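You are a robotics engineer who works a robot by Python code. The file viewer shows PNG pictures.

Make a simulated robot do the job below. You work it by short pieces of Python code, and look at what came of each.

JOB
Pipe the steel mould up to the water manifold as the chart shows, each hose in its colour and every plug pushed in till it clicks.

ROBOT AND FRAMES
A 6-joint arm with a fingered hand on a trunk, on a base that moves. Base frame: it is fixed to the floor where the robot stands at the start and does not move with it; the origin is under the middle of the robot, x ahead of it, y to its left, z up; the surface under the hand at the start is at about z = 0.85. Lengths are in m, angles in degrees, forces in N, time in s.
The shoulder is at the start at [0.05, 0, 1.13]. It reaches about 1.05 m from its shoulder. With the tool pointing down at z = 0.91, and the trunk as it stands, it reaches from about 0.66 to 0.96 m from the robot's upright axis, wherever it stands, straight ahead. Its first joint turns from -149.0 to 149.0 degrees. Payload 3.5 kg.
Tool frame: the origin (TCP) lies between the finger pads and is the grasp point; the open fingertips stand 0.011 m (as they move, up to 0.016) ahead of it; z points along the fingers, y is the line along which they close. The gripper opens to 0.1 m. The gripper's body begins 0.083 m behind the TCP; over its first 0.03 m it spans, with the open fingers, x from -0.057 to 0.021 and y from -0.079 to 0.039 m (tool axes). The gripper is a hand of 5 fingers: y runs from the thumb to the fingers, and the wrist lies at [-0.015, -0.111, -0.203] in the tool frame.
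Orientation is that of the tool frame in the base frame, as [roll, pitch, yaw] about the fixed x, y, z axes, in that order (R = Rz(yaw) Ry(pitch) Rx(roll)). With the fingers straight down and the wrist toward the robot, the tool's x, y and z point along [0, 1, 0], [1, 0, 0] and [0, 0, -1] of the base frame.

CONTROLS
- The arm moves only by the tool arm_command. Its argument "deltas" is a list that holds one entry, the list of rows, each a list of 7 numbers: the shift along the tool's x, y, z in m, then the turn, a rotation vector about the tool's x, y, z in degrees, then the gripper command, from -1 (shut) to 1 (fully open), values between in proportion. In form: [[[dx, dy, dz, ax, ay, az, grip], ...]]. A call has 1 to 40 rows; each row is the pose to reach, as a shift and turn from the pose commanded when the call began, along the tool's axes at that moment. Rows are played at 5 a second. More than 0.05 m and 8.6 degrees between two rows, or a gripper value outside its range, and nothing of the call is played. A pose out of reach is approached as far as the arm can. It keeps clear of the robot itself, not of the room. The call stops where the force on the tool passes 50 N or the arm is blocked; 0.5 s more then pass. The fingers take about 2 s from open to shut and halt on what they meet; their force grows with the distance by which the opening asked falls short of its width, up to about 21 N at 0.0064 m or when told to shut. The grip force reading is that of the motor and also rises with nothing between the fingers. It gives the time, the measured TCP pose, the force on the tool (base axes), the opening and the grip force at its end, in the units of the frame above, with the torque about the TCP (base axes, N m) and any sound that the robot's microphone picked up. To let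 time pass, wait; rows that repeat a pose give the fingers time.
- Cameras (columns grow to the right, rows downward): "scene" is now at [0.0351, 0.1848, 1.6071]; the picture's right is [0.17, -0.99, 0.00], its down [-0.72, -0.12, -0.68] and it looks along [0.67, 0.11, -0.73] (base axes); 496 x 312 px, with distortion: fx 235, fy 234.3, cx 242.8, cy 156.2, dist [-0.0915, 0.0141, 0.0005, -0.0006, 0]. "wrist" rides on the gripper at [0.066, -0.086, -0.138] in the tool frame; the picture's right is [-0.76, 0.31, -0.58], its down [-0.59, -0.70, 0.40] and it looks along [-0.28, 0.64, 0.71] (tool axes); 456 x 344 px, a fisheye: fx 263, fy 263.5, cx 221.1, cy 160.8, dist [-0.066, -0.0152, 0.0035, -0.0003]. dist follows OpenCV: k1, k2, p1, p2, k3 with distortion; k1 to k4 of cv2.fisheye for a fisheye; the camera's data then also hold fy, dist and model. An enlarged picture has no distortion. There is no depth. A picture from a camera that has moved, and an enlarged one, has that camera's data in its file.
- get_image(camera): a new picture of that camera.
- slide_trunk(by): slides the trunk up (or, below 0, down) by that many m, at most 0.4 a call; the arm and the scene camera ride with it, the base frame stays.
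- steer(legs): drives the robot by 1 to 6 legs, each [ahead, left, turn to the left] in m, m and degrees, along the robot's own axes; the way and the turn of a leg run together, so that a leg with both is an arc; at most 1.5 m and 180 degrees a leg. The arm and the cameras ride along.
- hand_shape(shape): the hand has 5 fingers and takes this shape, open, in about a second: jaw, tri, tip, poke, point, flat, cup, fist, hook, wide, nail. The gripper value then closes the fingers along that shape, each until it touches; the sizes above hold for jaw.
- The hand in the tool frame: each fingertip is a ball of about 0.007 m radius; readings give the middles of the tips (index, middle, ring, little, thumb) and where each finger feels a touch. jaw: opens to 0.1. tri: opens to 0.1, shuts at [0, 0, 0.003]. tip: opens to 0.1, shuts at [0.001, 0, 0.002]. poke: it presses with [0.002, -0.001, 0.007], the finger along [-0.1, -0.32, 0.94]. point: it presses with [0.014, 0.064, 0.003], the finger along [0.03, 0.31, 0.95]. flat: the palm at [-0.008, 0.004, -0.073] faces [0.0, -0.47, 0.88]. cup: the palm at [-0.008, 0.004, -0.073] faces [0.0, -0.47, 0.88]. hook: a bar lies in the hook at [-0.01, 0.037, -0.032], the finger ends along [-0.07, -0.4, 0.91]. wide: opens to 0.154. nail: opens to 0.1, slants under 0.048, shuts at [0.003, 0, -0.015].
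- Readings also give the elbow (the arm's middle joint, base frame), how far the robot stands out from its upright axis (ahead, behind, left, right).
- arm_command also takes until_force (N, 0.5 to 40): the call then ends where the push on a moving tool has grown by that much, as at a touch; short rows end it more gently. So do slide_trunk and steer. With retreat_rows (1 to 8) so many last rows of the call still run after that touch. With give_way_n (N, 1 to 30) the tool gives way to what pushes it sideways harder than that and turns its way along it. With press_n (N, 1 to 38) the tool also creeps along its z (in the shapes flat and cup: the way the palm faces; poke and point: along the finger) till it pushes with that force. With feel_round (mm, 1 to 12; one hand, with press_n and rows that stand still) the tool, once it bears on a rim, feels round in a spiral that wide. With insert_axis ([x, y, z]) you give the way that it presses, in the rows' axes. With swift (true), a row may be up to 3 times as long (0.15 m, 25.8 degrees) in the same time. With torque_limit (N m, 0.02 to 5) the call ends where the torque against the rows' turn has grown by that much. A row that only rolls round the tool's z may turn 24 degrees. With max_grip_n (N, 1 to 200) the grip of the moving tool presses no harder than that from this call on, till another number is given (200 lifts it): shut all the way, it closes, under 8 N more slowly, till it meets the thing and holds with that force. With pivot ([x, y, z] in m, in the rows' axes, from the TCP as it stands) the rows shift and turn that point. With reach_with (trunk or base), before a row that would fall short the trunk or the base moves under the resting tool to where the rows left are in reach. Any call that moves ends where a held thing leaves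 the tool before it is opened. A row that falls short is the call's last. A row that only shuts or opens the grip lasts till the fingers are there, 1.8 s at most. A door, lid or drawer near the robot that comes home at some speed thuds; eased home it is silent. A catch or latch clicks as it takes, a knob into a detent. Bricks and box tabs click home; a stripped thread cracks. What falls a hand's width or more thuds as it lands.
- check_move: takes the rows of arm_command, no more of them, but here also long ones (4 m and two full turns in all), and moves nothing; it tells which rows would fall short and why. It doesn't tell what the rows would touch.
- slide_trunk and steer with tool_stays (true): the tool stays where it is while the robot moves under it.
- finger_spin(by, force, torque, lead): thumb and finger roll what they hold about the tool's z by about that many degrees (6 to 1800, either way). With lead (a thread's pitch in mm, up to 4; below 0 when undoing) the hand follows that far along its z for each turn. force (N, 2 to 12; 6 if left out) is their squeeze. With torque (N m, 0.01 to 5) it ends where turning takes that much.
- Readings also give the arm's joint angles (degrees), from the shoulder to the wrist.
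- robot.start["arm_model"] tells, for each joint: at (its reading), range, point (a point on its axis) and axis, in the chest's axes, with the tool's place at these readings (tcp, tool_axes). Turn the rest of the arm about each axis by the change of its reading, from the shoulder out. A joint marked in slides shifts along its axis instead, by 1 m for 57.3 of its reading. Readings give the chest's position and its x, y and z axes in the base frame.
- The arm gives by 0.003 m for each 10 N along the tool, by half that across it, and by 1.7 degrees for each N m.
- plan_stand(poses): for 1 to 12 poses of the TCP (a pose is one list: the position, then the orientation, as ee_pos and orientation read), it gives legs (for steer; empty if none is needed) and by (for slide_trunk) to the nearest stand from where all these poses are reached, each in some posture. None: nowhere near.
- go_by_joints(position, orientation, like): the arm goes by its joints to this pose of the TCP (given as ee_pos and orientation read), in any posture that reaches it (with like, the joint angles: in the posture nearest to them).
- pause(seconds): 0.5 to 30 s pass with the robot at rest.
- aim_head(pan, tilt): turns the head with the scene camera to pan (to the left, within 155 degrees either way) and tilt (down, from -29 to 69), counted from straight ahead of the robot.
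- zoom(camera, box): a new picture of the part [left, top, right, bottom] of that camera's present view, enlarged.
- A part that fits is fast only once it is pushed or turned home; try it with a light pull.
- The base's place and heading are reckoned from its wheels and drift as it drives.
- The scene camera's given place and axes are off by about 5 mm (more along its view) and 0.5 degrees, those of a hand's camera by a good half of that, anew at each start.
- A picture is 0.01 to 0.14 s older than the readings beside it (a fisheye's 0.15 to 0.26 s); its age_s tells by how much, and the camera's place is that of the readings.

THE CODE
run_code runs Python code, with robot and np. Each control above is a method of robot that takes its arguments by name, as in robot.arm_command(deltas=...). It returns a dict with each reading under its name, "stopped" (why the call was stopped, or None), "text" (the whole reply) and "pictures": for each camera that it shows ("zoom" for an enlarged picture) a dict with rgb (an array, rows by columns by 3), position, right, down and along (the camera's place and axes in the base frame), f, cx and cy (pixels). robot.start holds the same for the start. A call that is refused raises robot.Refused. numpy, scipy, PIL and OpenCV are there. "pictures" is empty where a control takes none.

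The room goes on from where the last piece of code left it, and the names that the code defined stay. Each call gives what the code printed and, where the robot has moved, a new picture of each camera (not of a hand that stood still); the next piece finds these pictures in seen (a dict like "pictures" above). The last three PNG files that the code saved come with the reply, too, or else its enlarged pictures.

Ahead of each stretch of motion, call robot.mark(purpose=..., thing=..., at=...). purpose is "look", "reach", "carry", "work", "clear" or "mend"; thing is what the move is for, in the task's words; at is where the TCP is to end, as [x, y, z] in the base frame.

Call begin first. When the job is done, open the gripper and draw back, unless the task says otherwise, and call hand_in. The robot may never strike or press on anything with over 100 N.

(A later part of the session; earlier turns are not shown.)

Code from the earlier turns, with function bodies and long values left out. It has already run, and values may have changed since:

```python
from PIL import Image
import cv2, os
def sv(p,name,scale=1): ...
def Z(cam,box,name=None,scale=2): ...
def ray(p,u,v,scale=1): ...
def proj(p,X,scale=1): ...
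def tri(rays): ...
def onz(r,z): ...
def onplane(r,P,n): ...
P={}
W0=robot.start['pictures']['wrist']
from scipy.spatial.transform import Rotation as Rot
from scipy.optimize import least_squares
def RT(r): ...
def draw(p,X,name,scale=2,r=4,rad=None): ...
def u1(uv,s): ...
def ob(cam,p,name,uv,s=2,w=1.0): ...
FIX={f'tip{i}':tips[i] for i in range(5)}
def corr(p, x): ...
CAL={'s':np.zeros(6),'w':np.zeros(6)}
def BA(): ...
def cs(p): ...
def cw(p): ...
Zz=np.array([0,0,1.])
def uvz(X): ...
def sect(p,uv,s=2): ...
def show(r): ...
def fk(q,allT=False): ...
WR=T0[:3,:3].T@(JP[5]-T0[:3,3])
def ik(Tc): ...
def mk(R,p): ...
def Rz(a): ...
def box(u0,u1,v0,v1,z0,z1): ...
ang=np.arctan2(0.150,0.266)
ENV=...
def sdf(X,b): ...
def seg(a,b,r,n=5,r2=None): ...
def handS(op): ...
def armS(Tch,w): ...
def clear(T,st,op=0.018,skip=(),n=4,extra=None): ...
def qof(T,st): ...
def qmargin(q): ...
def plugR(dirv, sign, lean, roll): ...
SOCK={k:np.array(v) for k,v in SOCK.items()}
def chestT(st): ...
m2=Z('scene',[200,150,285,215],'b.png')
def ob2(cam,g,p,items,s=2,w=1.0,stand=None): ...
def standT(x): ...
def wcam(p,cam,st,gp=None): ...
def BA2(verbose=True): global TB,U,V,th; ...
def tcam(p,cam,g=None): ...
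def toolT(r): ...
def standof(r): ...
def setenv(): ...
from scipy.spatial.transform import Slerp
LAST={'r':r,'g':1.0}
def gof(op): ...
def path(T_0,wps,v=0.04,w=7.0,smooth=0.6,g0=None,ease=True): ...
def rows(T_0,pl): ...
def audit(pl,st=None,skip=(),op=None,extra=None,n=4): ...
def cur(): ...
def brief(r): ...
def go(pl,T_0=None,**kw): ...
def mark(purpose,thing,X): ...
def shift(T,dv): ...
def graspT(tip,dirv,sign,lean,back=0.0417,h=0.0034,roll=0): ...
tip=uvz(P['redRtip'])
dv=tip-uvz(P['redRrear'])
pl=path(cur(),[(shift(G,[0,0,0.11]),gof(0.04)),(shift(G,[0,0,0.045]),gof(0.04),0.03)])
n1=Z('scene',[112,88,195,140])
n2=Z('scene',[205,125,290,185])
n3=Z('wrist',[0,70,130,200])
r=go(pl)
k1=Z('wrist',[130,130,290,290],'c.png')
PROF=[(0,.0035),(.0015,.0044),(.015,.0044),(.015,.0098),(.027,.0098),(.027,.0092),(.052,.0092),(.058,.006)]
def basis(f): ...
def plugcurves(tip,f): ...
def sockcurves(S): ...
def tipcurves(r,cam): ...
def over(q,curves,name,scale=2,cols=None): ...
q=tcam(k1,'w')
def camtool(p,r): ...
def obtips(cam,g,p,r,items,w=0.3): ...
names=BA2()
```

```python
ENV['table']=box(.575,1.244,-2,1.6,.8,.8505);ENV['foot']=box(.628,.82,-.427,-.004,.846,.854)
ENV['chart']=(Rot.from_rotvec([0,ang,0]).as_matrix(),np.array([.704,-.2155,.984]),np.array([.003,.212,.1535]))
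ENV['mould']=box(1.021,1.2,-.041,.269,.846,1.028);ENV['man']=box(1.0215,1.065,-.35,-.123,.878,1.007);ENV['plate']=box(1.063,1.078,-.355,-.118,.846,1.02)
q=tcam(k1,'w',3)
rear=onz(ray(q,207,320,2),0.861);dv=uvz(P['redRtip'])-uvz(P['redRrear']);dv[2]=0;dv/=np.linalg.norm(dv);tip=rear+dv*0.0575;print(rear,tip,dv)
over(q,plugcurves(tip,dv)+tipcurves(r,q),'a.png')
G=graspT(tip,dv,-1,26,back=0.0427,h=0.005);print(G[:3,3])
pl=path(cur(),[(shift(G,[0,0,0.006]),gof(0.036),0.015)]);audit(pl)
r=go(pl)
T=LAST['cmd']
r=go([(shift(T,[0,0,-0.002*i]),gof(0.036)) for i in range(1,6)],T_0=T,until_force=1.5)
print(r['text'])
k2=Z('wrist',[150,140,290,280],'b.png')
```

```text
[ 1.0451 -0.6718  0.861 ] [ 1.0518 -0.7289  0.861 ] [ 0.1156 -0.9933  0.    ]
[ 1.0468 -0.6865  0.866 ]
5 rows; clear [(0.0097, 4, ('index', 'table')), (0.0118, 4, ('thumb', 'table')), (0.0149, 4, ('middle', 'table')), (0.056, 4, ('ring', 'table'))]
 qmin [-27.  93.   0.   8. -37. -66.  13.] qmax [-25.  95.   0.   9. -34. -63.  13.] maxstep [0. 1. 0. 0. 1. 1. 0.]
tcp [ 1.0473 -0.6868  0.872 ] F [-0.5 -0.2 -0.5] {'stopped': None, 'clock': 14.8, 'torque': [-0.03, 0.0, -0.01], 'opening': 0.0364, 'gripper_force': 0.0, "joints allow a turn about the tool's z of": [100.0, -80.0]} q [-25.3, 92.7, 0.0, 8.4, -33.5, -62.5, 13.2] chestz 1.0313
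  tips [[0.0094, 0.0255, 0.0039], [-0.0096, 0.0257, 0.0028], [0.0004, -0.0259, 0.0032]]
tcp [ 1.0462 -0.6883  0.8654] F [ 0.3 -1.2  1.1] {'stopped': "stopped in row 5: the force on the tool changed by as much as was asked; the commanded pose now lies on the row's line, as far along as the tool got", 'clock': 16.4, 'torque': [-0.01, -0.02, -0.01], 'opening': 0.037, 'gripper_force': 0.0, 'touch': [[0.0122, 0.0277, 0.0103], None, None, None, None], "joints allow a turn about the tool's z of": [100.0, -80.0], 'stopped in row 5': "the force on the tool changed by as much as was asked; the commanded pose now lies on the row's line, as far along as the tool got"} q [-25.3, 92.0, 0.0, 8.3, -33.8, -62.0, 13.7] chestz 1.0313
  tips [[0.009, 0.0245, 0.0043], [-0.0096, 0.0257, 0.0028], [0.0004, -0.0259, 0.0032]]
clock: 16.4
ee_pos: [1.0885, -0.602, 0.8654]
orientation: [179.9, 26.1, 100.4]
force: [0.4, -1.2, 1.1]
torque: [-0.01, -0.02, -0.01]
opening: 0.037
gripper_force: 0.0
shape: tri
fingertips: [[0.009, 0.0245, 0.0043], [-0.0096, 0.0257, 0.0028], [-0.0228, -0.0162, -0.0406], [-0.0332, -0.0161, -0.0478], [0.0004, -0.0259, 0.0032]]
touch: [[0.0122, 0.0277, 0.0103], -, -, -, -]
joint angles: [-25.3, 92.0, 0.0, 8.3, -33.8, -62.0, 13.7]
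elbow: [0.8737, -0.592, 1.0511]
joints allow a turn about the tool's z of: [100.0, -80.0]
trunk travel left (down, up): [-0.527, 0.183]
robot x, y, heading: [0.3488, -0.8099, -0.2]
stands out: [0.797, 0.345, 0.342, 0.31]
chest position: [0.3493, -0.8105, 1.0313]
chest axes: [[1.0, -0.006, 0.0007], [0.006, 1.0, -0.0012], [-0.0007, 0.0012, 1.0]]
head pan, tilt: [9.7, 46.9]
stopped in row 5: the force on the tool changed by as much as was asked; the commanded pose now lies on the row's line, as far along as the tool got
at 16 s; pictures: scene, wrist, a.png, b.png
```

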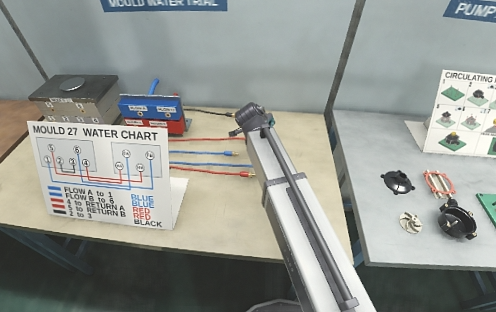

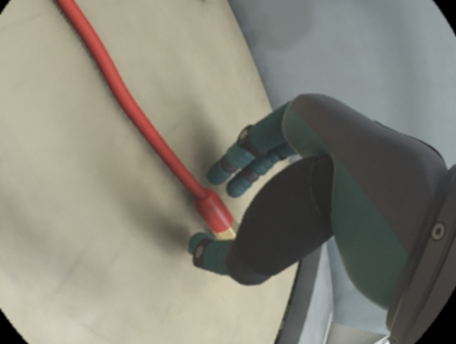

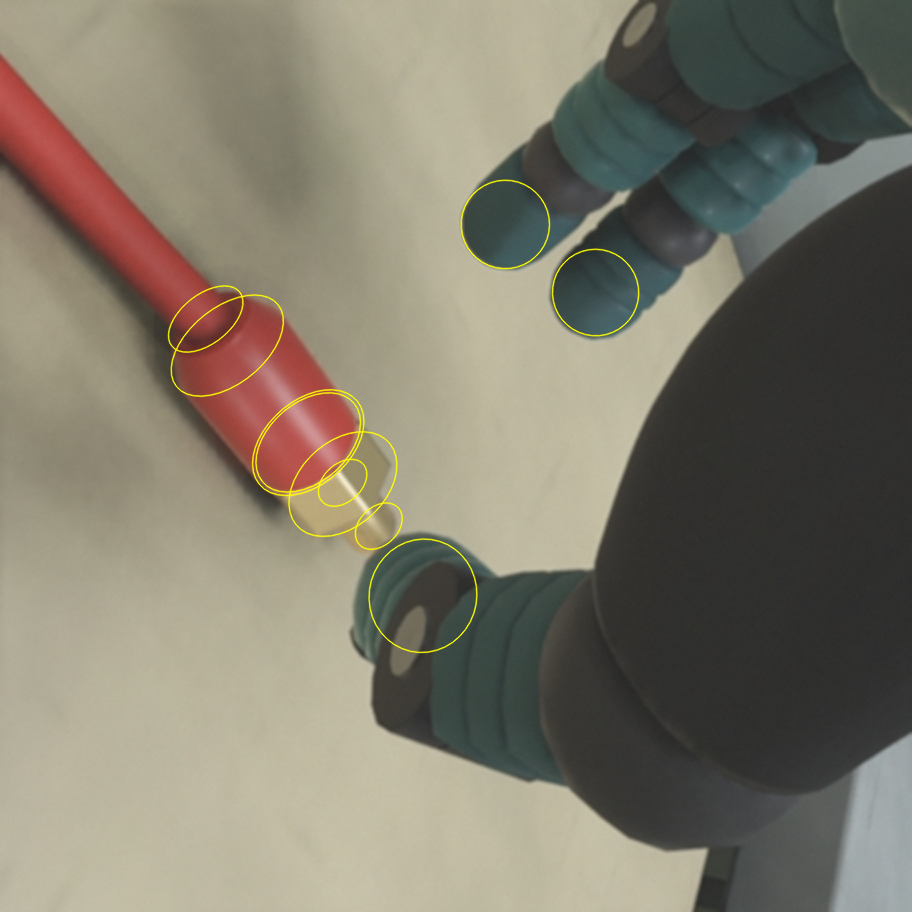

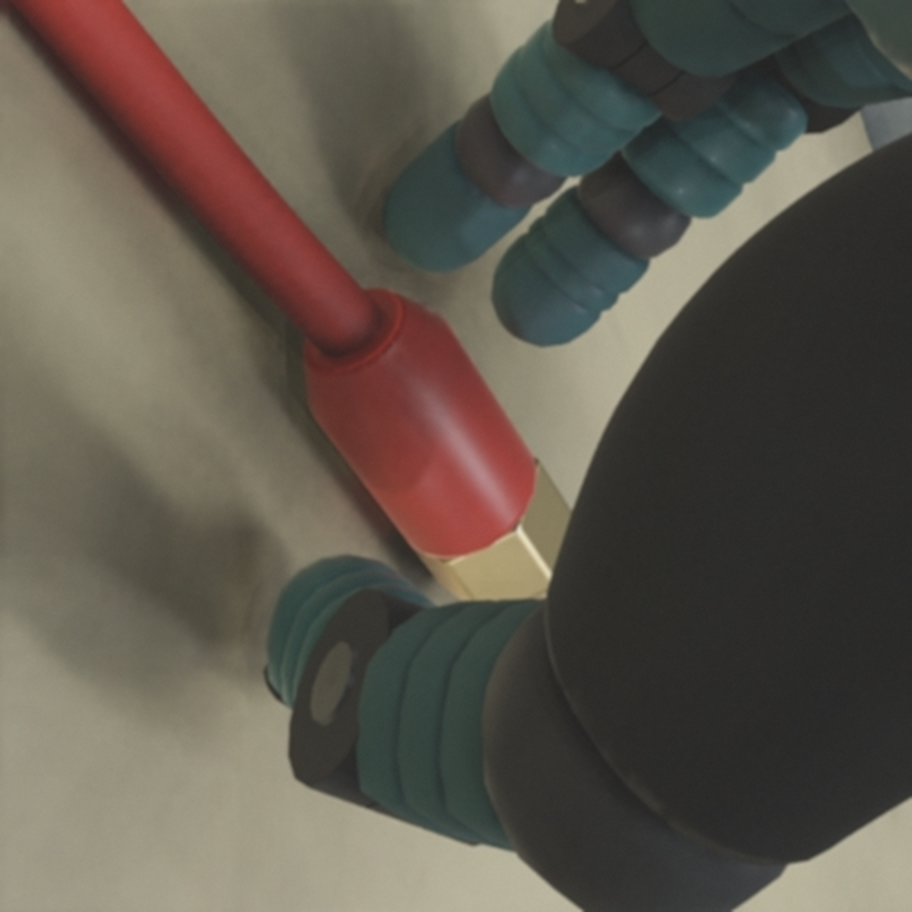

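```python
from scipy.ndimage import map_coordinates, gaussian_filter
PL=dict(rs=0.0092,s0=0.027,s1=0.052,s2=0.058,rr=0.006,rn=0.0044,sn=0.015)
def setprof():
    global PROF
    PROF=[(0,.0035),(.001,PL['rn']),(PL['sn'],PL['rn']),(PL['s0'],PL['rs']),(PL['s1'],PL['rs']),(PL['s2'],PL['rr'])]
setprof()
def pin(q,X):
    X=np.atleast_2d(X)-q['position'];return np.c_[X@q['right'],X@q['down']]/(X@q['along'])[:,None]*q['f']+[q['cx'],q['cy']]
def silh(q,tip,f,pl=None):
    """model edge points: (3d point, 3d point a bit inside, kind)"""
    pl=pl or PL;f=f/np.linalg.norm(f);o=q['position'];E=[]
    w=o-tip;w=w-f*(w@f);D=np.linalg.norm(w);w/=D;n=np.cross(f,w)
    def side(s,rr,sg):
        c=rr/D;return tip-f*s+rr*(c*w+sg*np.sqrt(1-c*c)*n)
    for sg in(1,-1):
        for s in np.linspace(pl['s0']+.002,pl['s1']-.001,12): E.append((side(s,pl['rs'],sg),side(s,pl['rs']*.9,sg),'sl'))
        for s in np.linspace(.002,.013,6): E.append((side(s,pl['rn'],sg),side(s,pl['rn']*.8,sg),'no'))
    for a in np.linspace(-1.15,1.15,14):
        X=tip-f*pl['s0']+pl['rs']*(np.cos(a)*w+np.sin(a)*n);E.append((X,X-f*.001,'fr'))
    return E
def score(rgb,col):
    x=gaussian_filter(rgb.astype(float),(0.7,0.7,0));R,G_,B=x[...,0],x[...,1],x[...,2];S=R+G_+B+30
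    return {'red':(R-G_)/S*3.0,'blue':(B-G_*.6-R*.4)/S*4.0,'black':1-np.clip((R-B)/S*8,0,1)*0-np.clip(S/420,0,1)}[col]
def fitplug(qs,tip,f,col,prior=None,rng=(14,8,5,4),use=('sl','fr'),free=(),rejteal=False,verbose=True):
    tip=np.array(tip,float);f,a,b=basis(f);x=np.zeros(5+len(free));tip0=tip.copy();f0=f.copy()
    def unp(x):
        ff=f0+a*x[3]+b*x[4];ff/=np.linalg.norm(ff);c=tip0-f0*.04+x[:3];pl=dict(PL);pl.update({k:PL[k]+x[5+i] for i,k in enumerate(free)});return c+ff*.04,ff,pl
    SC=[score(q['rgb'],col) for q in qs]
    for R_ in rng:
        t_,f_,pl=unp(x);M=[]
        for qi,q in enumerate(qs):
            for i,(X,Xi,kind) in enumerate(silh(q,t_,f_,pl)):
                if kind not in use: continue
                p0=pin(q,X)[0]
                if kind=='fr':
                    tg=np.cross(f_,X-(t_-f_*pl['s0']));tg=pin(q,X+tg*.05)[0]-p0
                else: tg=pin(q,X+f_*.001)[0]-p0
                nn=np.array([tg[1],-tg[0]])/np.linalg.norm(tg)
                if nn@(p0-pin(q,Xi)[0])<0: nn=-nn
                ts=np.arange(-R_-2,R_+2.01,.25);pp=p0+ts[:,None]*nn
                if pp.min()<1 or pp[:,0].max()>q['rgb'].shape[1]-2 or pp[:,1].max()>q['rgb'].shape[0]-2: continue
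                pr=map_coordinates(SC[qi],[pp[:,1],pp[:,0]],order=1);gr=pr[:-16]-pr[16:];j=np.argmax(gr);
                if gr[j]<0.18 or j in(0,len(gr)-1) or pr[j]<0.3: continue
                seg_=pr[j:j+17];mid=(seg_[0]+seg_[-1])/2;jj=np.argmax(seg_<mid);te=ts[j+jj-1]+.25*(seg_[jj-1]-mid)/(seg_[jj-1]-seg_[jj])
                if rejteal:
                    po=(p0+(te+3)*nn).round().astype(int);cc=q['rgb'][po[1],po[0]].astype(float)
                    if cc[1]>cc[0]*1.12 or cc.sum()<130: continue
                M.append((qi,i,p0+te*nn,nn))
        def res(x):
            t_,f_,pl=unp(x);E=[silh(q,t_,f_,pl) for q in qs]
            r_=[(pin(qs[qi],E[qi][i][0])[0]-p)@nn/0.6 for qi,i,p,nn in M]
            return np.r_[r_,x[:3]/.01,x[3:5]/.2,x[5:]/.002,prior(t_,f_,pl) if prior else []]
        s=least_squares(res,x,x_scale=.001,loss='soft_l1');x=s.x
    t_,f_,pl=unp(x)
    if verbose: print('edges',len(M),'rms',np.sqrt(np.mean(s.fun[:len(M)]**2)).round(2),'prior',s.fun[len(M)+len(x):].round(1),{k:round(pl[k],5) for k in free})
    FIT['M']=M
    return t_,f_
FIT={}
def showfit(q,tip,f,name,r=None,socks=(),qi=0,pts=True):
    cv=plugcurves(tip,f)+(tipcurves(r,q) if r else [])
    for k in socks: cv+=sockcurves(SOCK[k])
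    over(q,cv,name)
    if pts:
        im=np.array(Image.open(name))
        for m in FIT.get('M',[]):
            if m[0]==qi: cv2.circle(im,tuple(int(v) for v in np.round((m[2]+.5)*2-.5)),2,(0,255,0),-1)
        Image.fromarray(im).save(name)
ZT=0.851
ontable=lambda t,f,pl: np.array([((t-f*.035)[2]-ZT-0.0095)/.0003,f[2]/.015])
q2=tcam(k2,'w')
t2,f2=fitplug([q2],tip,dv,'red',prior=ontable,free=('rs',));print(t2,f2)
showfit(q2,t2,f2,'a.png',r)
t1,f1=fitplug([q],tip,dv,'red',prior=ontable,free=('rs',));print(t1,f1)
showfit(q,t1,f1,'b.png')
T=cur();print('in tool',T[:3,:3].T@(t2-f2*.0427-T[:3,3]),T[:3,:3].T@f2)
```

```text
edges 38 rms 0.79 prior [-0.  -1.2] {'rs': np.float64(0.0089)}
[ 1.0495 -0.7301  0.8599] [ 0.113  -0.9934 -0.0179]
edges 38 rms 0.73 prior [ 0.  -0.6] {'rs': np.float64(0.00873)}
[ 1.0514 -0.7294  0.8602] [ 0.1076 -0.9941 -0.0096]
in tool [ 0.0028 -0.0014  0.004 ] [-0.89   -0.0034  0.4559]
at 16 s; pictures: a.png, b.png
```

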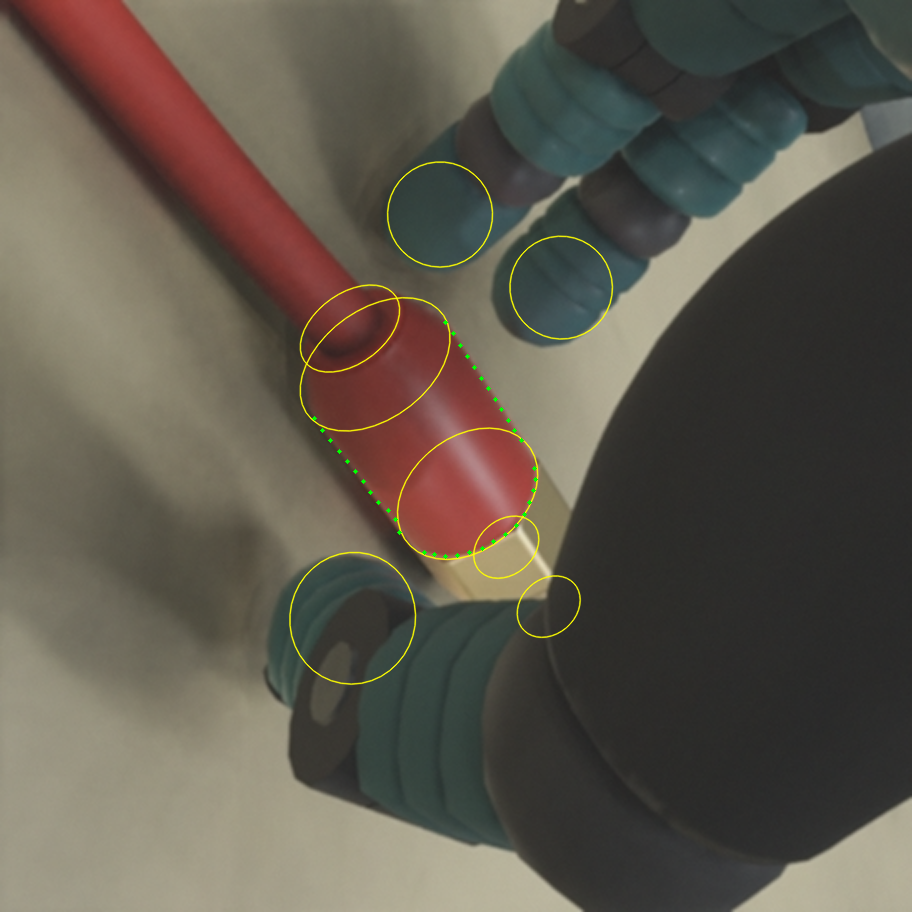

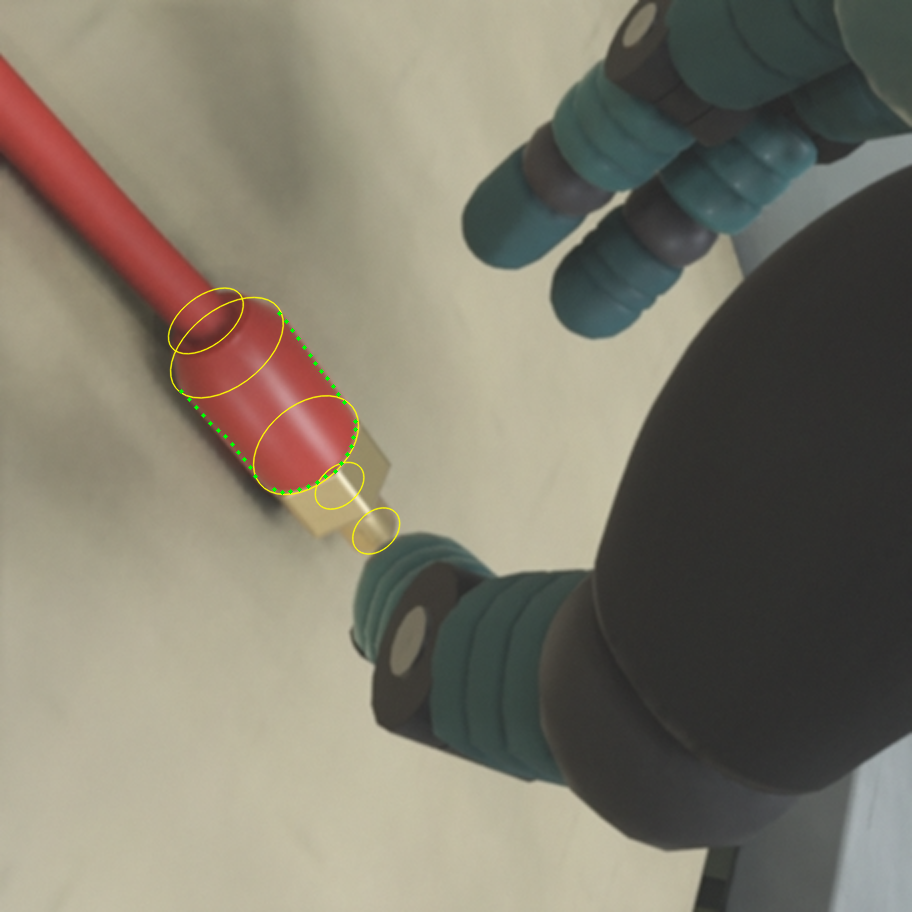

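```python
PL['rs']=0.009;setprof()
CTS=[camtool(W0,robot.start),camtool(k1,{'orientation':[0,0,0],'ee_pos':[0,0,0]})][:1]
def addct(p,r):
    R,t=RT(r);CTS.append((R.T@(p['position']-t),R.T@p['along'],R.T@p['right']))
addct(k2,r)
T=cur()
r=go([(shift(T,[0,0.0005,0.0008]),gof(0.03)),(shift(T,[0,0.0005,0.0008]),-1.0)],T_0=T)
k3=Z('wrist',[150,140,290,280],'a.png');addct(k3,r);print(r['text']);print(CTS)
```

```text
tcp [ 1.0455 -0.6877  0.8658] F [ 0.4 -0.8  2.2] {'stopped': None, 'clock': 18.1, 'torque': [-0.02, -0.02, 0.01], 'opening': 0.0167, 'gripper_force': 20.7, 'touch': [[0.0093, 0.0119, 0.0036], [-0.0089, 0.0086, 0.0047], None, None, [0.0009, -0.005, 0.0021]], "joints allow a turn about the tool's z of": [100.0, -80.0]} q [-25.4, 92.1, 0.0, 8.3, -33.8, -62.1, 13.6] chestz 1.0313
  tips [[0.0094, 0.0172, 0.0043], [-0.0093, 0.0137, 0.0021], [0.0009, -0.0093, 0.0003]]
clock: 18.1
ee_pos: [1.0878, -0.6015, 0.8658]
orientation: [179.9, 26.1, 100.4]
force: [0.5, -0.8, 2.2]
torque: [-0.02, -0.02, 0.01]
opening: 0.0167
gripper_force: 20.7
shape: tri
fingertips: [[0.0094, 0.0172, 0.0043], [-0.0093, 0.0137, 0.0021], [-0.0236, -0.019, -0.0489], [-0.0306, -0.018, -0.0587], [0.0009, -0.0093, 0.0003]]
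touch: [[0.0093, 0.0119, 0.0036], [-0.0089, 0.0086, 0.0047], -, -, [0.0009, -0.005, 0.0021]]
joint angles: [-25.4, 92.1, 0.0, 8.3, -33.8, -62.1, 13.6]
elbow: [0.8737, -0.592, 1.0511]
joints allow a turn about the tool's z of: [100.0, -80.0]
trunk travel left (down, up): [-0.527, 0.183]
robot x, y, heading: [0.3488, -0.8099, -0.2]
stands out: [0.789, 0.345, 0.343, 0.31]
chest position: [0.3493, -0.8104, 1.0313]
chest axes: [[1.0, -0.006, 0.0007], [0.006, 1.0, -0.0012], [-0.0007, 0.0012, 1.0]]
head pan, tilt: [9.7, 46.9]
[(array([ 0.0657, -0.0853, -0.1387]), array([-0.2823,  0.6414,  0.7135]), array([-0.7569,  0.3081, -0.5764])), (array([ 0.0658, -0.086 , -0.1392]), array([-0.2835,  0.6418,  0.7125]), array([-0.7553,  0.3085, -0.5783])), (array([ 0.0674, -0.085 , -0.1393]), array([-0.283 ,  0.642 ,  0.7125]), array([-0.7555,  0.3083, -0.5781]))]
at 18 s; pictures: scene, wrist, a.png
```

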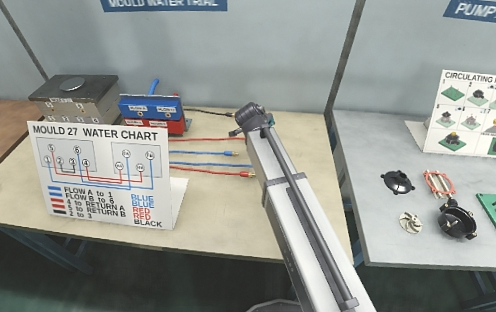

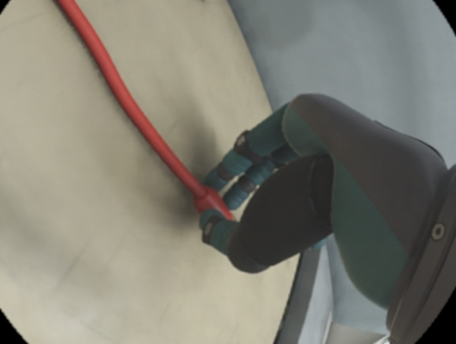

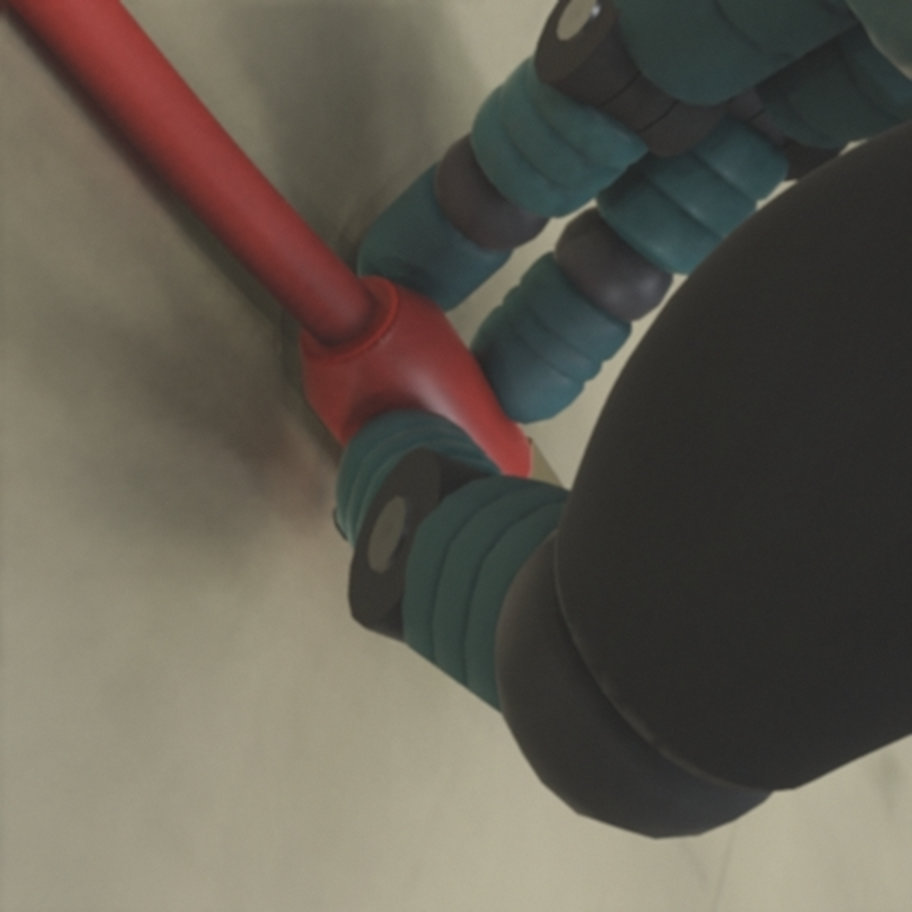

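```python
def silh(q,tip,f,pl=None):
    pl=pl or PL;f=f/np.linalg.norm(f);o=q['position'];E=[]
    w=o-tip;w=w-f*(w@f);D=np.linalg.norm(w);w/=D;n=np.cross(f,w)
    def side(s,rr,sg):
        c=rr/D;return tip-f*s+rr*(c*w+sg*np.sqrt(1-c*c)*n)
    for sg in(1,-1):
        for s in np.linspace(pl['s0']+.001,pl['s1']-.001,16): E.append((side(s,pl['rs'],sg),side(s,pl['rs']*.9,sg),'sl',f))
        for s in np.linspace(.002,.013,6): E.append((side(s,pl['rn'],sg),side(s,pl['rn']*.8,sg),'no',f))
        # cone silhouette
        k=(pl['rs']-pl['rr'])/(pl['s2']-pl['s1']);apex=tip-f*(pl['s1']+pl['rs']/k);ca=np.clip(k*((o-apex)@f)/D,-.95,.95);e=ca*w+sg*np.sqrt(1-ca*ca)*n
        A=tip-f*pl['s1']+pl['rs']*e;B=tip-f*pl['s2']+pl['rr']*e;tg=(B-A)/np.linalg.norm(B-A)
        for t in(.2,.4,.6,.8): X=A+(B-A)*t;E.append((X,X-e*.001,'tp',tg))
        for a in np.arccos(ca)+np.array([.12,.25]):
            e2=np.cos(a)*w+sg*np.sin(a)*n;X=tip-f*pl['s2']+pl['rr']*e2;E.append((X,X-e2*.001,'tp',np.cross(f,e2)))
    for a in np.linspace(-1.45,1.45,22):
        e=np.cos(a)*w+np.sin(a)*n;X=tip-f*pl['s0']+pl['rs']*e;E.append((X,X-f*.001,'fr',np.cross(f,e)))
    return E
import inspect
def fitplug(qs,tip,f,col,prior=None,rng=(14,8,5,4),use=('sl','fr','tp'),free=(),veto=None,verbose=True):
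    tip=np.array(tip,float);f,a,b=basis(f);x=np.zeros(5+len(free));tip0=tip.copy();f0=f.copy()
    def unp(x):
        ff=f0+a*x[3]+b*x[4];ff/=np.linalg.norm(ff);c=tip0-f0*.04+x[:3];pl=dict(PL);pl.update({k:PL[k]+x[5+i] for i,k in enumerate(free)});return c+ff*.04,ff,pl
    SC=[score(q['rgb'],col) for q in qs]
    for R_ in rng:
        t_,f_,pl=unp(x);M=[]
        for qi,q in enumerate(qs):
            for i,(X,Xi,kind,tg) in enumerate(silh(q,t_,f_,pl)):
                if kind not in use: continue
                p0=pin(q,X)[0];tg=pin(q,X+tg*.0005)[0]-p0
                nn=np.array([tg[1],-tg[0]])/np.linalg.norm(tg)
                if nn@(p0-pin(q,Xi)[0])<0: nn=-nn
                ts=np.arange(-R_-2,R_+2.01,.25);pp=p0+ts[:,None]*nn
                if pp.min()<1 or pp[:,0].max()>q['rgb'].shape[1]-2 or pp[:,1].max()>q['rgb'].shape[0]-2: continue
                pr=map_coordinates(SC[qi],[pp[:,1],pp[:,0]],order=1);gr=pr[:-16]-pr[16:];j=np.argmax(gr);
                if gr[j]<0.18 or j in(0,len(gr)-1) or pr[j]<0.3: continue
                seg_=pr[j:j+17];mid=(seg_[0]+seg_[-1])/2;jj=np.argmax(seg_<mid);te=ts[j+jj-1]+.25*(seg_[jj-1]-mid)/(seg_[jj-1]-seg_[jj])
                if veto is not None and cv2.pointPolygonTest(np.array(veto,np.float32),tuple(float(v) for v in (p0+te*nn)*2+.5),False)>=0: continue
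                M.append((qi,i,p0+te*nn,nn))
        def res(x):
            t_,f_,pl=unp(x);E=[silh(q,t_,f_,pl) for q in qs]
            r_=[(pin(qs[qi],E[qi][i][0])[0]-p)@nn/0.6 for qi,i,p,nn in M]
            return np.r_[r_,x[:3]/.01,x[3:5]/.2,x[5:]/.002,prior(t_,f_,pl) if prior else []]
        s=least_squares(res,x,x_scale=.001,loss='soft_l1');x=s.x
    t_,f_,pl=unp(x)
    if verbose: print('edges',len(M),'rms',np.sqrt(np.mean(s.fun[:len(M)]**2)).round(2),'prior',s.fun[len(M)+len(x):].round(1),{k:round(float(pl[k]),5) for k in free})
    FIT['M']=M;FIT['pl']=pl
    return t_,f_
for qq,tt in((q,t1),(q2,t2)):
    print(fitplug([qq],tt,f2,'red',prior=ontable,free=('rs','s1','s2','rr')))
PL.update({k:FIT['pl'][k] for k in('rs','s1','s2','rr')});setprof()
CT=(np.array([.066,-.0857,-.139]),np.array([-.2835,.642,.7124]),np.array([-.7556,.3078,-.5782]))
def hcam(p):
    al=CT[1]/np.linalg.norm(CT[1]);ri=CT[2]-al*(CT[2]@al);ri/=np.linalg.norm(ri)
    q=dict(p);q['position']=CT[0];q['along']=al;q['right']=ri;q['down']=np.cross(al,ri);return corr(q,CAL['w'])
T=cur();Ti=np.linalg.inv(T)
def intool(pr,T): return lambda t,f,pl: pr(T[:3,:3]@t+T[:3,3],T[:3,:3]@f,pl)
VETO=[(325,450),(370,400),(450,400),(510,465),(600,470),(600,700),(325,700)]
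h=hcam(k3);ht,hf=fitplug([h],Ti[:3,:3]@t2+Ti[:3,3]+[0,.003,0],Ti[:3,:3]@f2,'red',prior=intool(ontable,T),veto=VETO)
print(ht,hf,ht-hf*.0427);showfit(h,ht,hf,'a.png')
for i in(0,1,4):
    X=np.array(r['fingertips'][i]);print(i,'s',(ht-X)@hf,'dist',np.linalg.norm(np.cross(X-ht,hf)))
```

```text
edges 66 rms 0.8 prior [-0. -1.] {'rs': 0.00872, 's1': 0.05093, 's2': 0.05709, 'rr': 0.00594}
(array([ 1.0513, -0.7294,  0.8599]), array([ 0.1067, -0.9942, -0.0156]))
edges 66 rms 0.87 prior [-0.  -0.9] {'rs': 0.00889, 's1': 0.05071, 's2': 0.05741, 'rr': 0.00589}
(array([ 1.0491, -0.7302,  0.86  ]), array([ 0.1024, -0.9947, -0.0136]))
edges 36 rms 0.93 prior [-0.5 -0.6] {}
[-0.034  -0.0008  0.0231] [-0.8936 -0.017   0.4486] [ 0.0041 -0.      0.004 ]
0 s 0.047577648490390666 dist 0.01736209155556031
1 s 0.03179485955997837 dist 0.015909402188082712
4 s 0.04132470654751039 dist 0.01037895269387285
at 18 s; pictures: a.png
```

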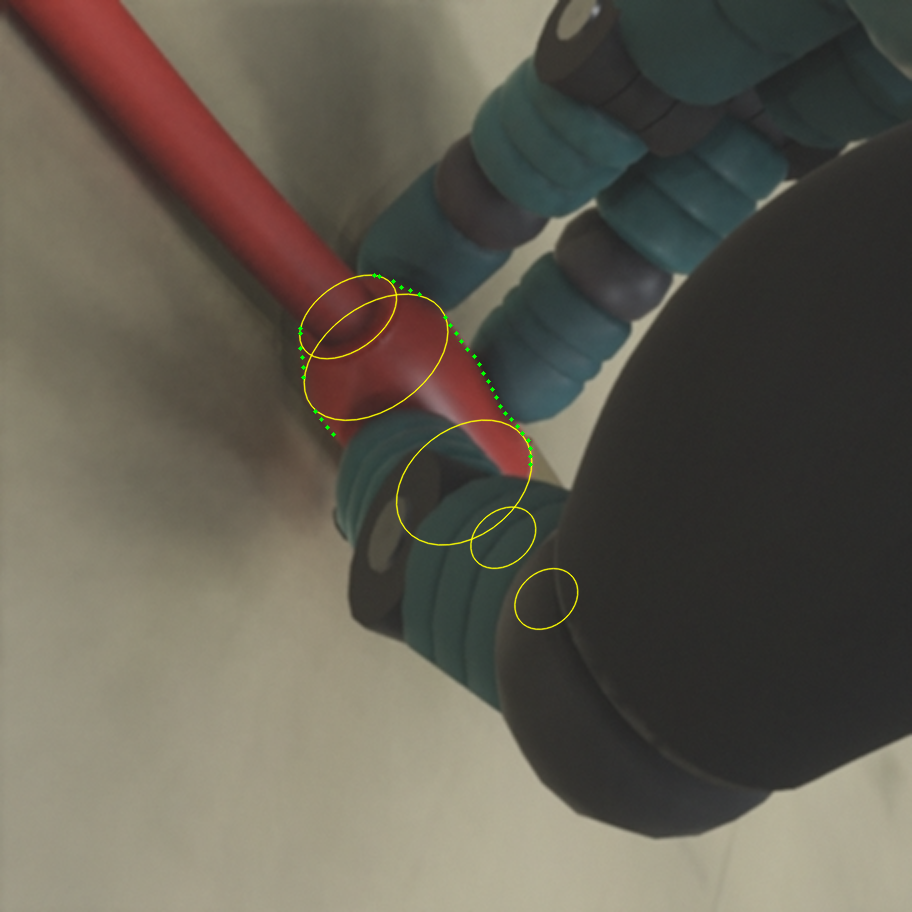

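```python
def htips(r,h,rad=.0065):
    o=[];t=np.linspace(0,2*np.pi,40)
    for i in(0,1,4):
        X=np.array(r['fingertips'][i]);f,a,b=basis(X-h['position']);o.append(X+rad*(np.outer(np.cos(t),a)+np.outer(np.sin(t),b)))
        if r.get('touch') and r['touch'][i]: o.append(np.array(r['touch'][i])+.0005*(np.outer(np.cos(t),a)+np.outer(np.sin(t),b)))
    return o
kk=Z('wrist',[175,160,255,250]);h=hcam(kk)
over(h,htips(r,h)+plugcurves(ht,hf),'a.png')
Z('scene',[215,90,298,145],'b.png');
```

```text
at 18 s; pictures: a.png, b.png
```

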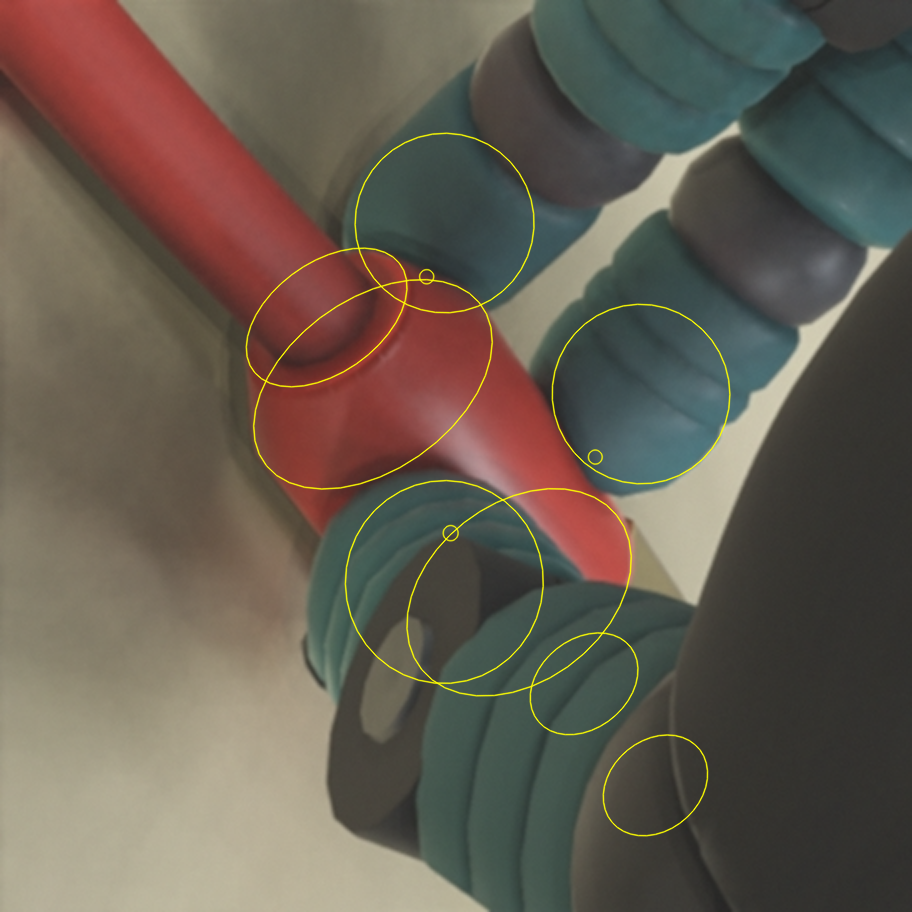

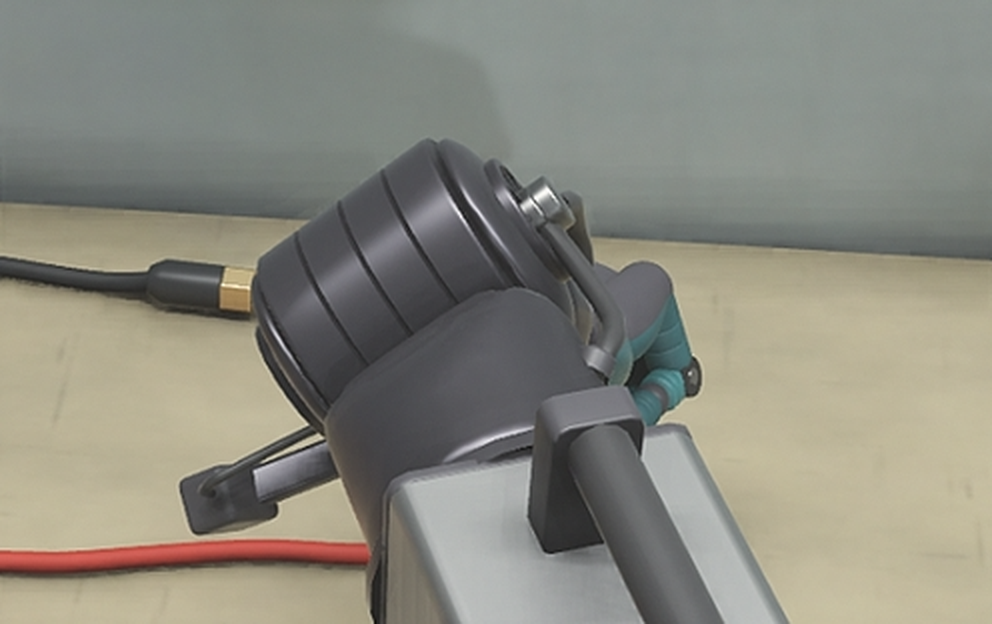

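```python
Wn=seen['wrist'] if 'wrist' in seen else robot.get_image(camera='wrist')['pictures']['wrist']
HW=hcam(Wn)
def insT(ht,hf,S,gap,roll,pitch=0,yaw=0):
    """tool pose that puts the held plug's tip `gap` before socket S, along +u"""
    ey=np.array([0,1.,0]);ey=ey-hf*(ey@hf);ey/=np.linalg.norm(ey)
    sg=1 if hf[0]>0 else -1
    R=plugR([1,0,0],sg,0,roll);yw=R[:,1]
    A=np.stack([hf,ey,np.cross(hf,ey)],1);B=np.stack([[1,0,0],yw,np.cross([1,0,0],yw)],1)
    Rr=Rz(yaw)@Rot.from_euler('y',-pitch,degrees=True).as_matrix()@B@A.T
    return mk(Rr,np.array(S)-[gap,0,0]-Rr@ht)
im=cv2.resize(Wn['rgb'],None,fx=2,fy=2).copy()
for j,(off) in enumerate([(0,0,0),(-.02,0,0),(-.02,0,.03),(-.02,0,.06),(-.02,-.04,.03),(-.02,-.08,.03),(-.02,-.08,.06),(-.02,-.04,0),(-.02,-.1,0),(0,0,.04)]):
    T=shift(insT(ht,hf,SOCK['RA'],0.0,-43),off)
    for k in ('RA','RB','FA'):
        X=T[:3,:3].T@(SOCK[k]-T[:3,3]);uv=proj(HW,X,2)[0]
        cv2.putText(im,str(j),tuple(int(v) for v in uv),0,.5,{'RA':(255,255,0),'RB':(255,0,255),'FA':(0,255,255)}[k],1)
Image.fromarray(im).save('a.png')
```

```text
at 18 s; pictures: a.png
```

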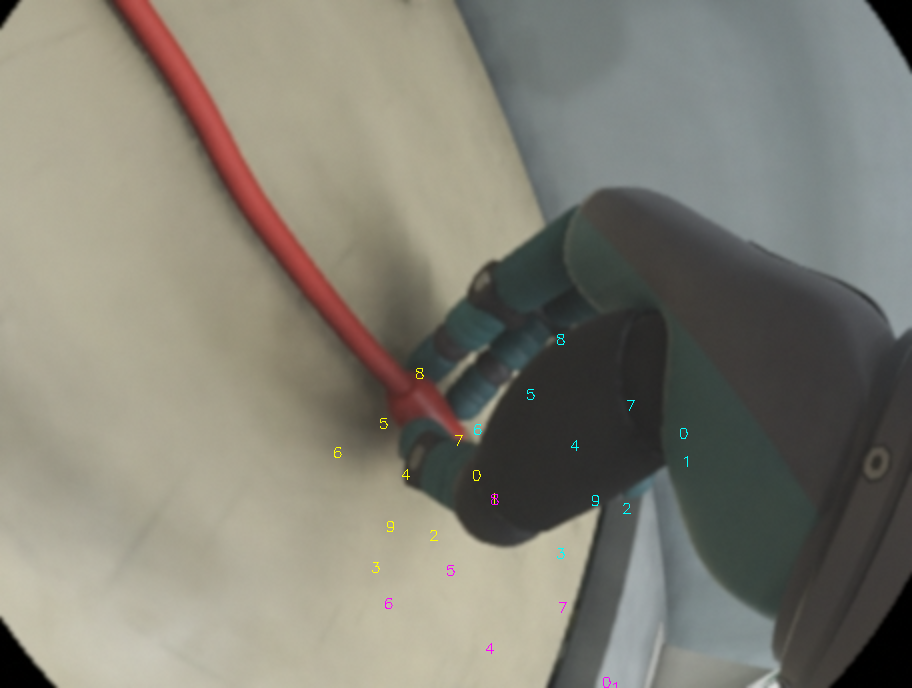

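```python
T=cur()
W1=shift(T,[-0.005,0.015,0.05])
W3=shift(insT(ht,hf,SOCK['RA'],0.03,-43),[0,-0.10,0.05])
Rm=Slerp([0,1],Rot.from_matrix([T[:3,:3],W3[:3,:3]]))(0.55).as_matrix()
W2=mk(Rm,[0.975,-0.47,0.96])
pl=path(T,[(W1,-1,0.025),(W2,-1),(W3,-1)]);audit(pl[2:],n=5)
W4=shift(insT(ht,hf,SOCK['RA'],0.012,-43),[0,0,0.026]);W5=insT(ht,hf,SOCK['RA'],0.006,-43);W6=insT(ht,hf,SOCK['RA'],-0.015,-43)
audit(path(W3,[(W4,-1),(W5,-1),(W6,-1)]),n=7)
for TT,g in pl[::2]: print(TT[:3,3],TT[:3,:3]@hf,TT[:3,:3]@WR+TT[:3,3],qof(TT,standof(r)).round(0))
print(robot.check_move(deltas=[rows(T,pl)])['text'])
```

```text
16 rows; clear [(0.0383, 12, ('little', 'man')), (0.0393, 11, ('middle', 'man')), (0.0453, 12, ('ring', 'man')), (0.0464, 0, ('index', 'table')), (0.0483, 0, ('thumb', 'table'))]
 qmin [ -40.   88.    0.    4.  -33.  -65. -104.] qmax [-27.  98.   0.  10.  82. -27.  12.] maxstep [ 1.  1.  0.  1. 14.  5. 15.]
6 rows; clear [(0.0001, 5, ('little', 'man')), (0.01, 5, ('ring', 'man')), (0.0115, 5, ('middle', 'man')), (0.0194, 5, ('thumb', 'man')), (0.0201, 5, ('palm', 'man')), (0.0289, 3, ('boom', 'chart')), (0.0289, 5, ('index', 'man'))]
 qmin [ -45.   85.    0.   10.   82.  -34. -110.] qmax [ -40.   88.    0.   15.   87.  -29. -104.] maxstep [2. 1. 0. 2. 2. 2. 2.]
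[ 1.0449 -0.686   0.8715] [ 0.0994 -0.995  -0.0097] [ 0.9254 -0.6237  1.0602] [-26.  93.   0.   8. -34. -63.  14.]
[ 1.0399 -0.6707  0.9086] [ 0.1162 -0.9931 -0.0162] [ 0.918  -0.6118  1.097 ] [-27.  96.   0.   8. -33. -65.  12.]
[ 1.0249 -0.6244  0.9263] [ 0.2812 -0.9569 -0.0728] [ 0.8839 -0.6006  1.1089] [-29.  97.   0.   7. -28. -58.   8.]
[ 1.0077 -0.571   0.938 ] [ 0.4744 -0.8718 -0.1219] [ 0.8521 -0.5927  1.1087] [-31.  98.   0.   5. -20. -49.   0.]
[ 0.9904 -0.5177  0.9496] [ 0.6492 -0.7463 -0.147 ] [ 0.8308 -0.5854  1.1036] [-33.  97.   0.   4.  -9. -40. -10.]
[ 0.9748 -0.4619  0.9585] [ 0.7962 -0.587  -0.1467] [ 0.8217 -0.5739  1.0921] [-34.  96.   0.   4.   8. -33. -27.]
[ 0.9655 -0.3969  0.9566] [ 0.9073 -0.4027 -0.1209] [ 0.8294 -0.5488  1.0669] [-36.  94.   0.   5.  32. -27. -51.]
[ 0.957  -0.3309  0.9535] [ 0.9765 -0.2034 -0.0711] [ 0.8471 -0.5163  1.0391] [-38.  91.   0.   7.  60. -28. -81.]
[ 0.9495 -0.2731  0.9508] [ 0.9996 -0.0253 -0.0099] [ 0.8691 -0.4811  1.0147] [ -39.   88.    0.    9.   80.  -33. -102.]
every row is in reach
fingertips at the last pose, as now bent (base frame): [[0.957, -0.168, 0.957], [0.973, -0.176, 0.961], [0.967, -0.235, 0.977], [0.97, -0.243, 0.987], [0.964, -0.191, 0.944]]
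at 18 s; pictures: scene, wrist
```

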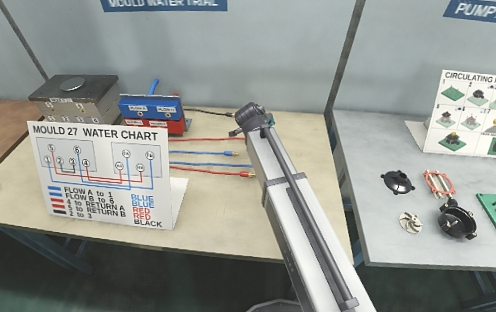

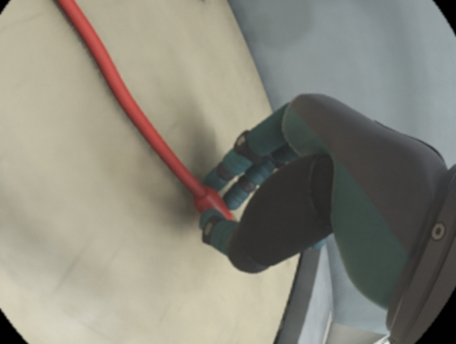

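```python
mark('carry','red hose plug to RETURN A',W6[:3,3])
r=go(pl)
k4=Z('wrist',[150,140,290,280],'a.png');addct(k4,r)
k5=Z('wrist',[110,170,280,340],'b.png')
n4=Z('scene',[112,88,215,160],'c.png')
```

```text
tcp [ 0.9508 -0.2632  0.9524] F [ 0.  0. -1.] {'stopped': None, 'clock': 22.2, 'torque': [0.0, -0.02, -0.02], 'opening': 0.0108, 'gripper_force': 20.6, 'touch': [[0.0098, 0.0119, 0.004], [-0.0046, 0.0092, 0.0096], None, None, [0.003, -0.0037, 0.0031]], "joints allow a turn about the tool's z of": [40.0, -120.0]} q [-39.4, 88.3, 0.0, 9.8, 81.8, -34.5, -103.9] chestz 1.0313
  tips [[0.0088, 0.0158, 0.0043], [-0.0098, 0.0104, 0.0027], [0.0009, -0.0075, 0.0011]]
at 22 s; pictures: scene, wrist, a.png, b.png, c.png
```

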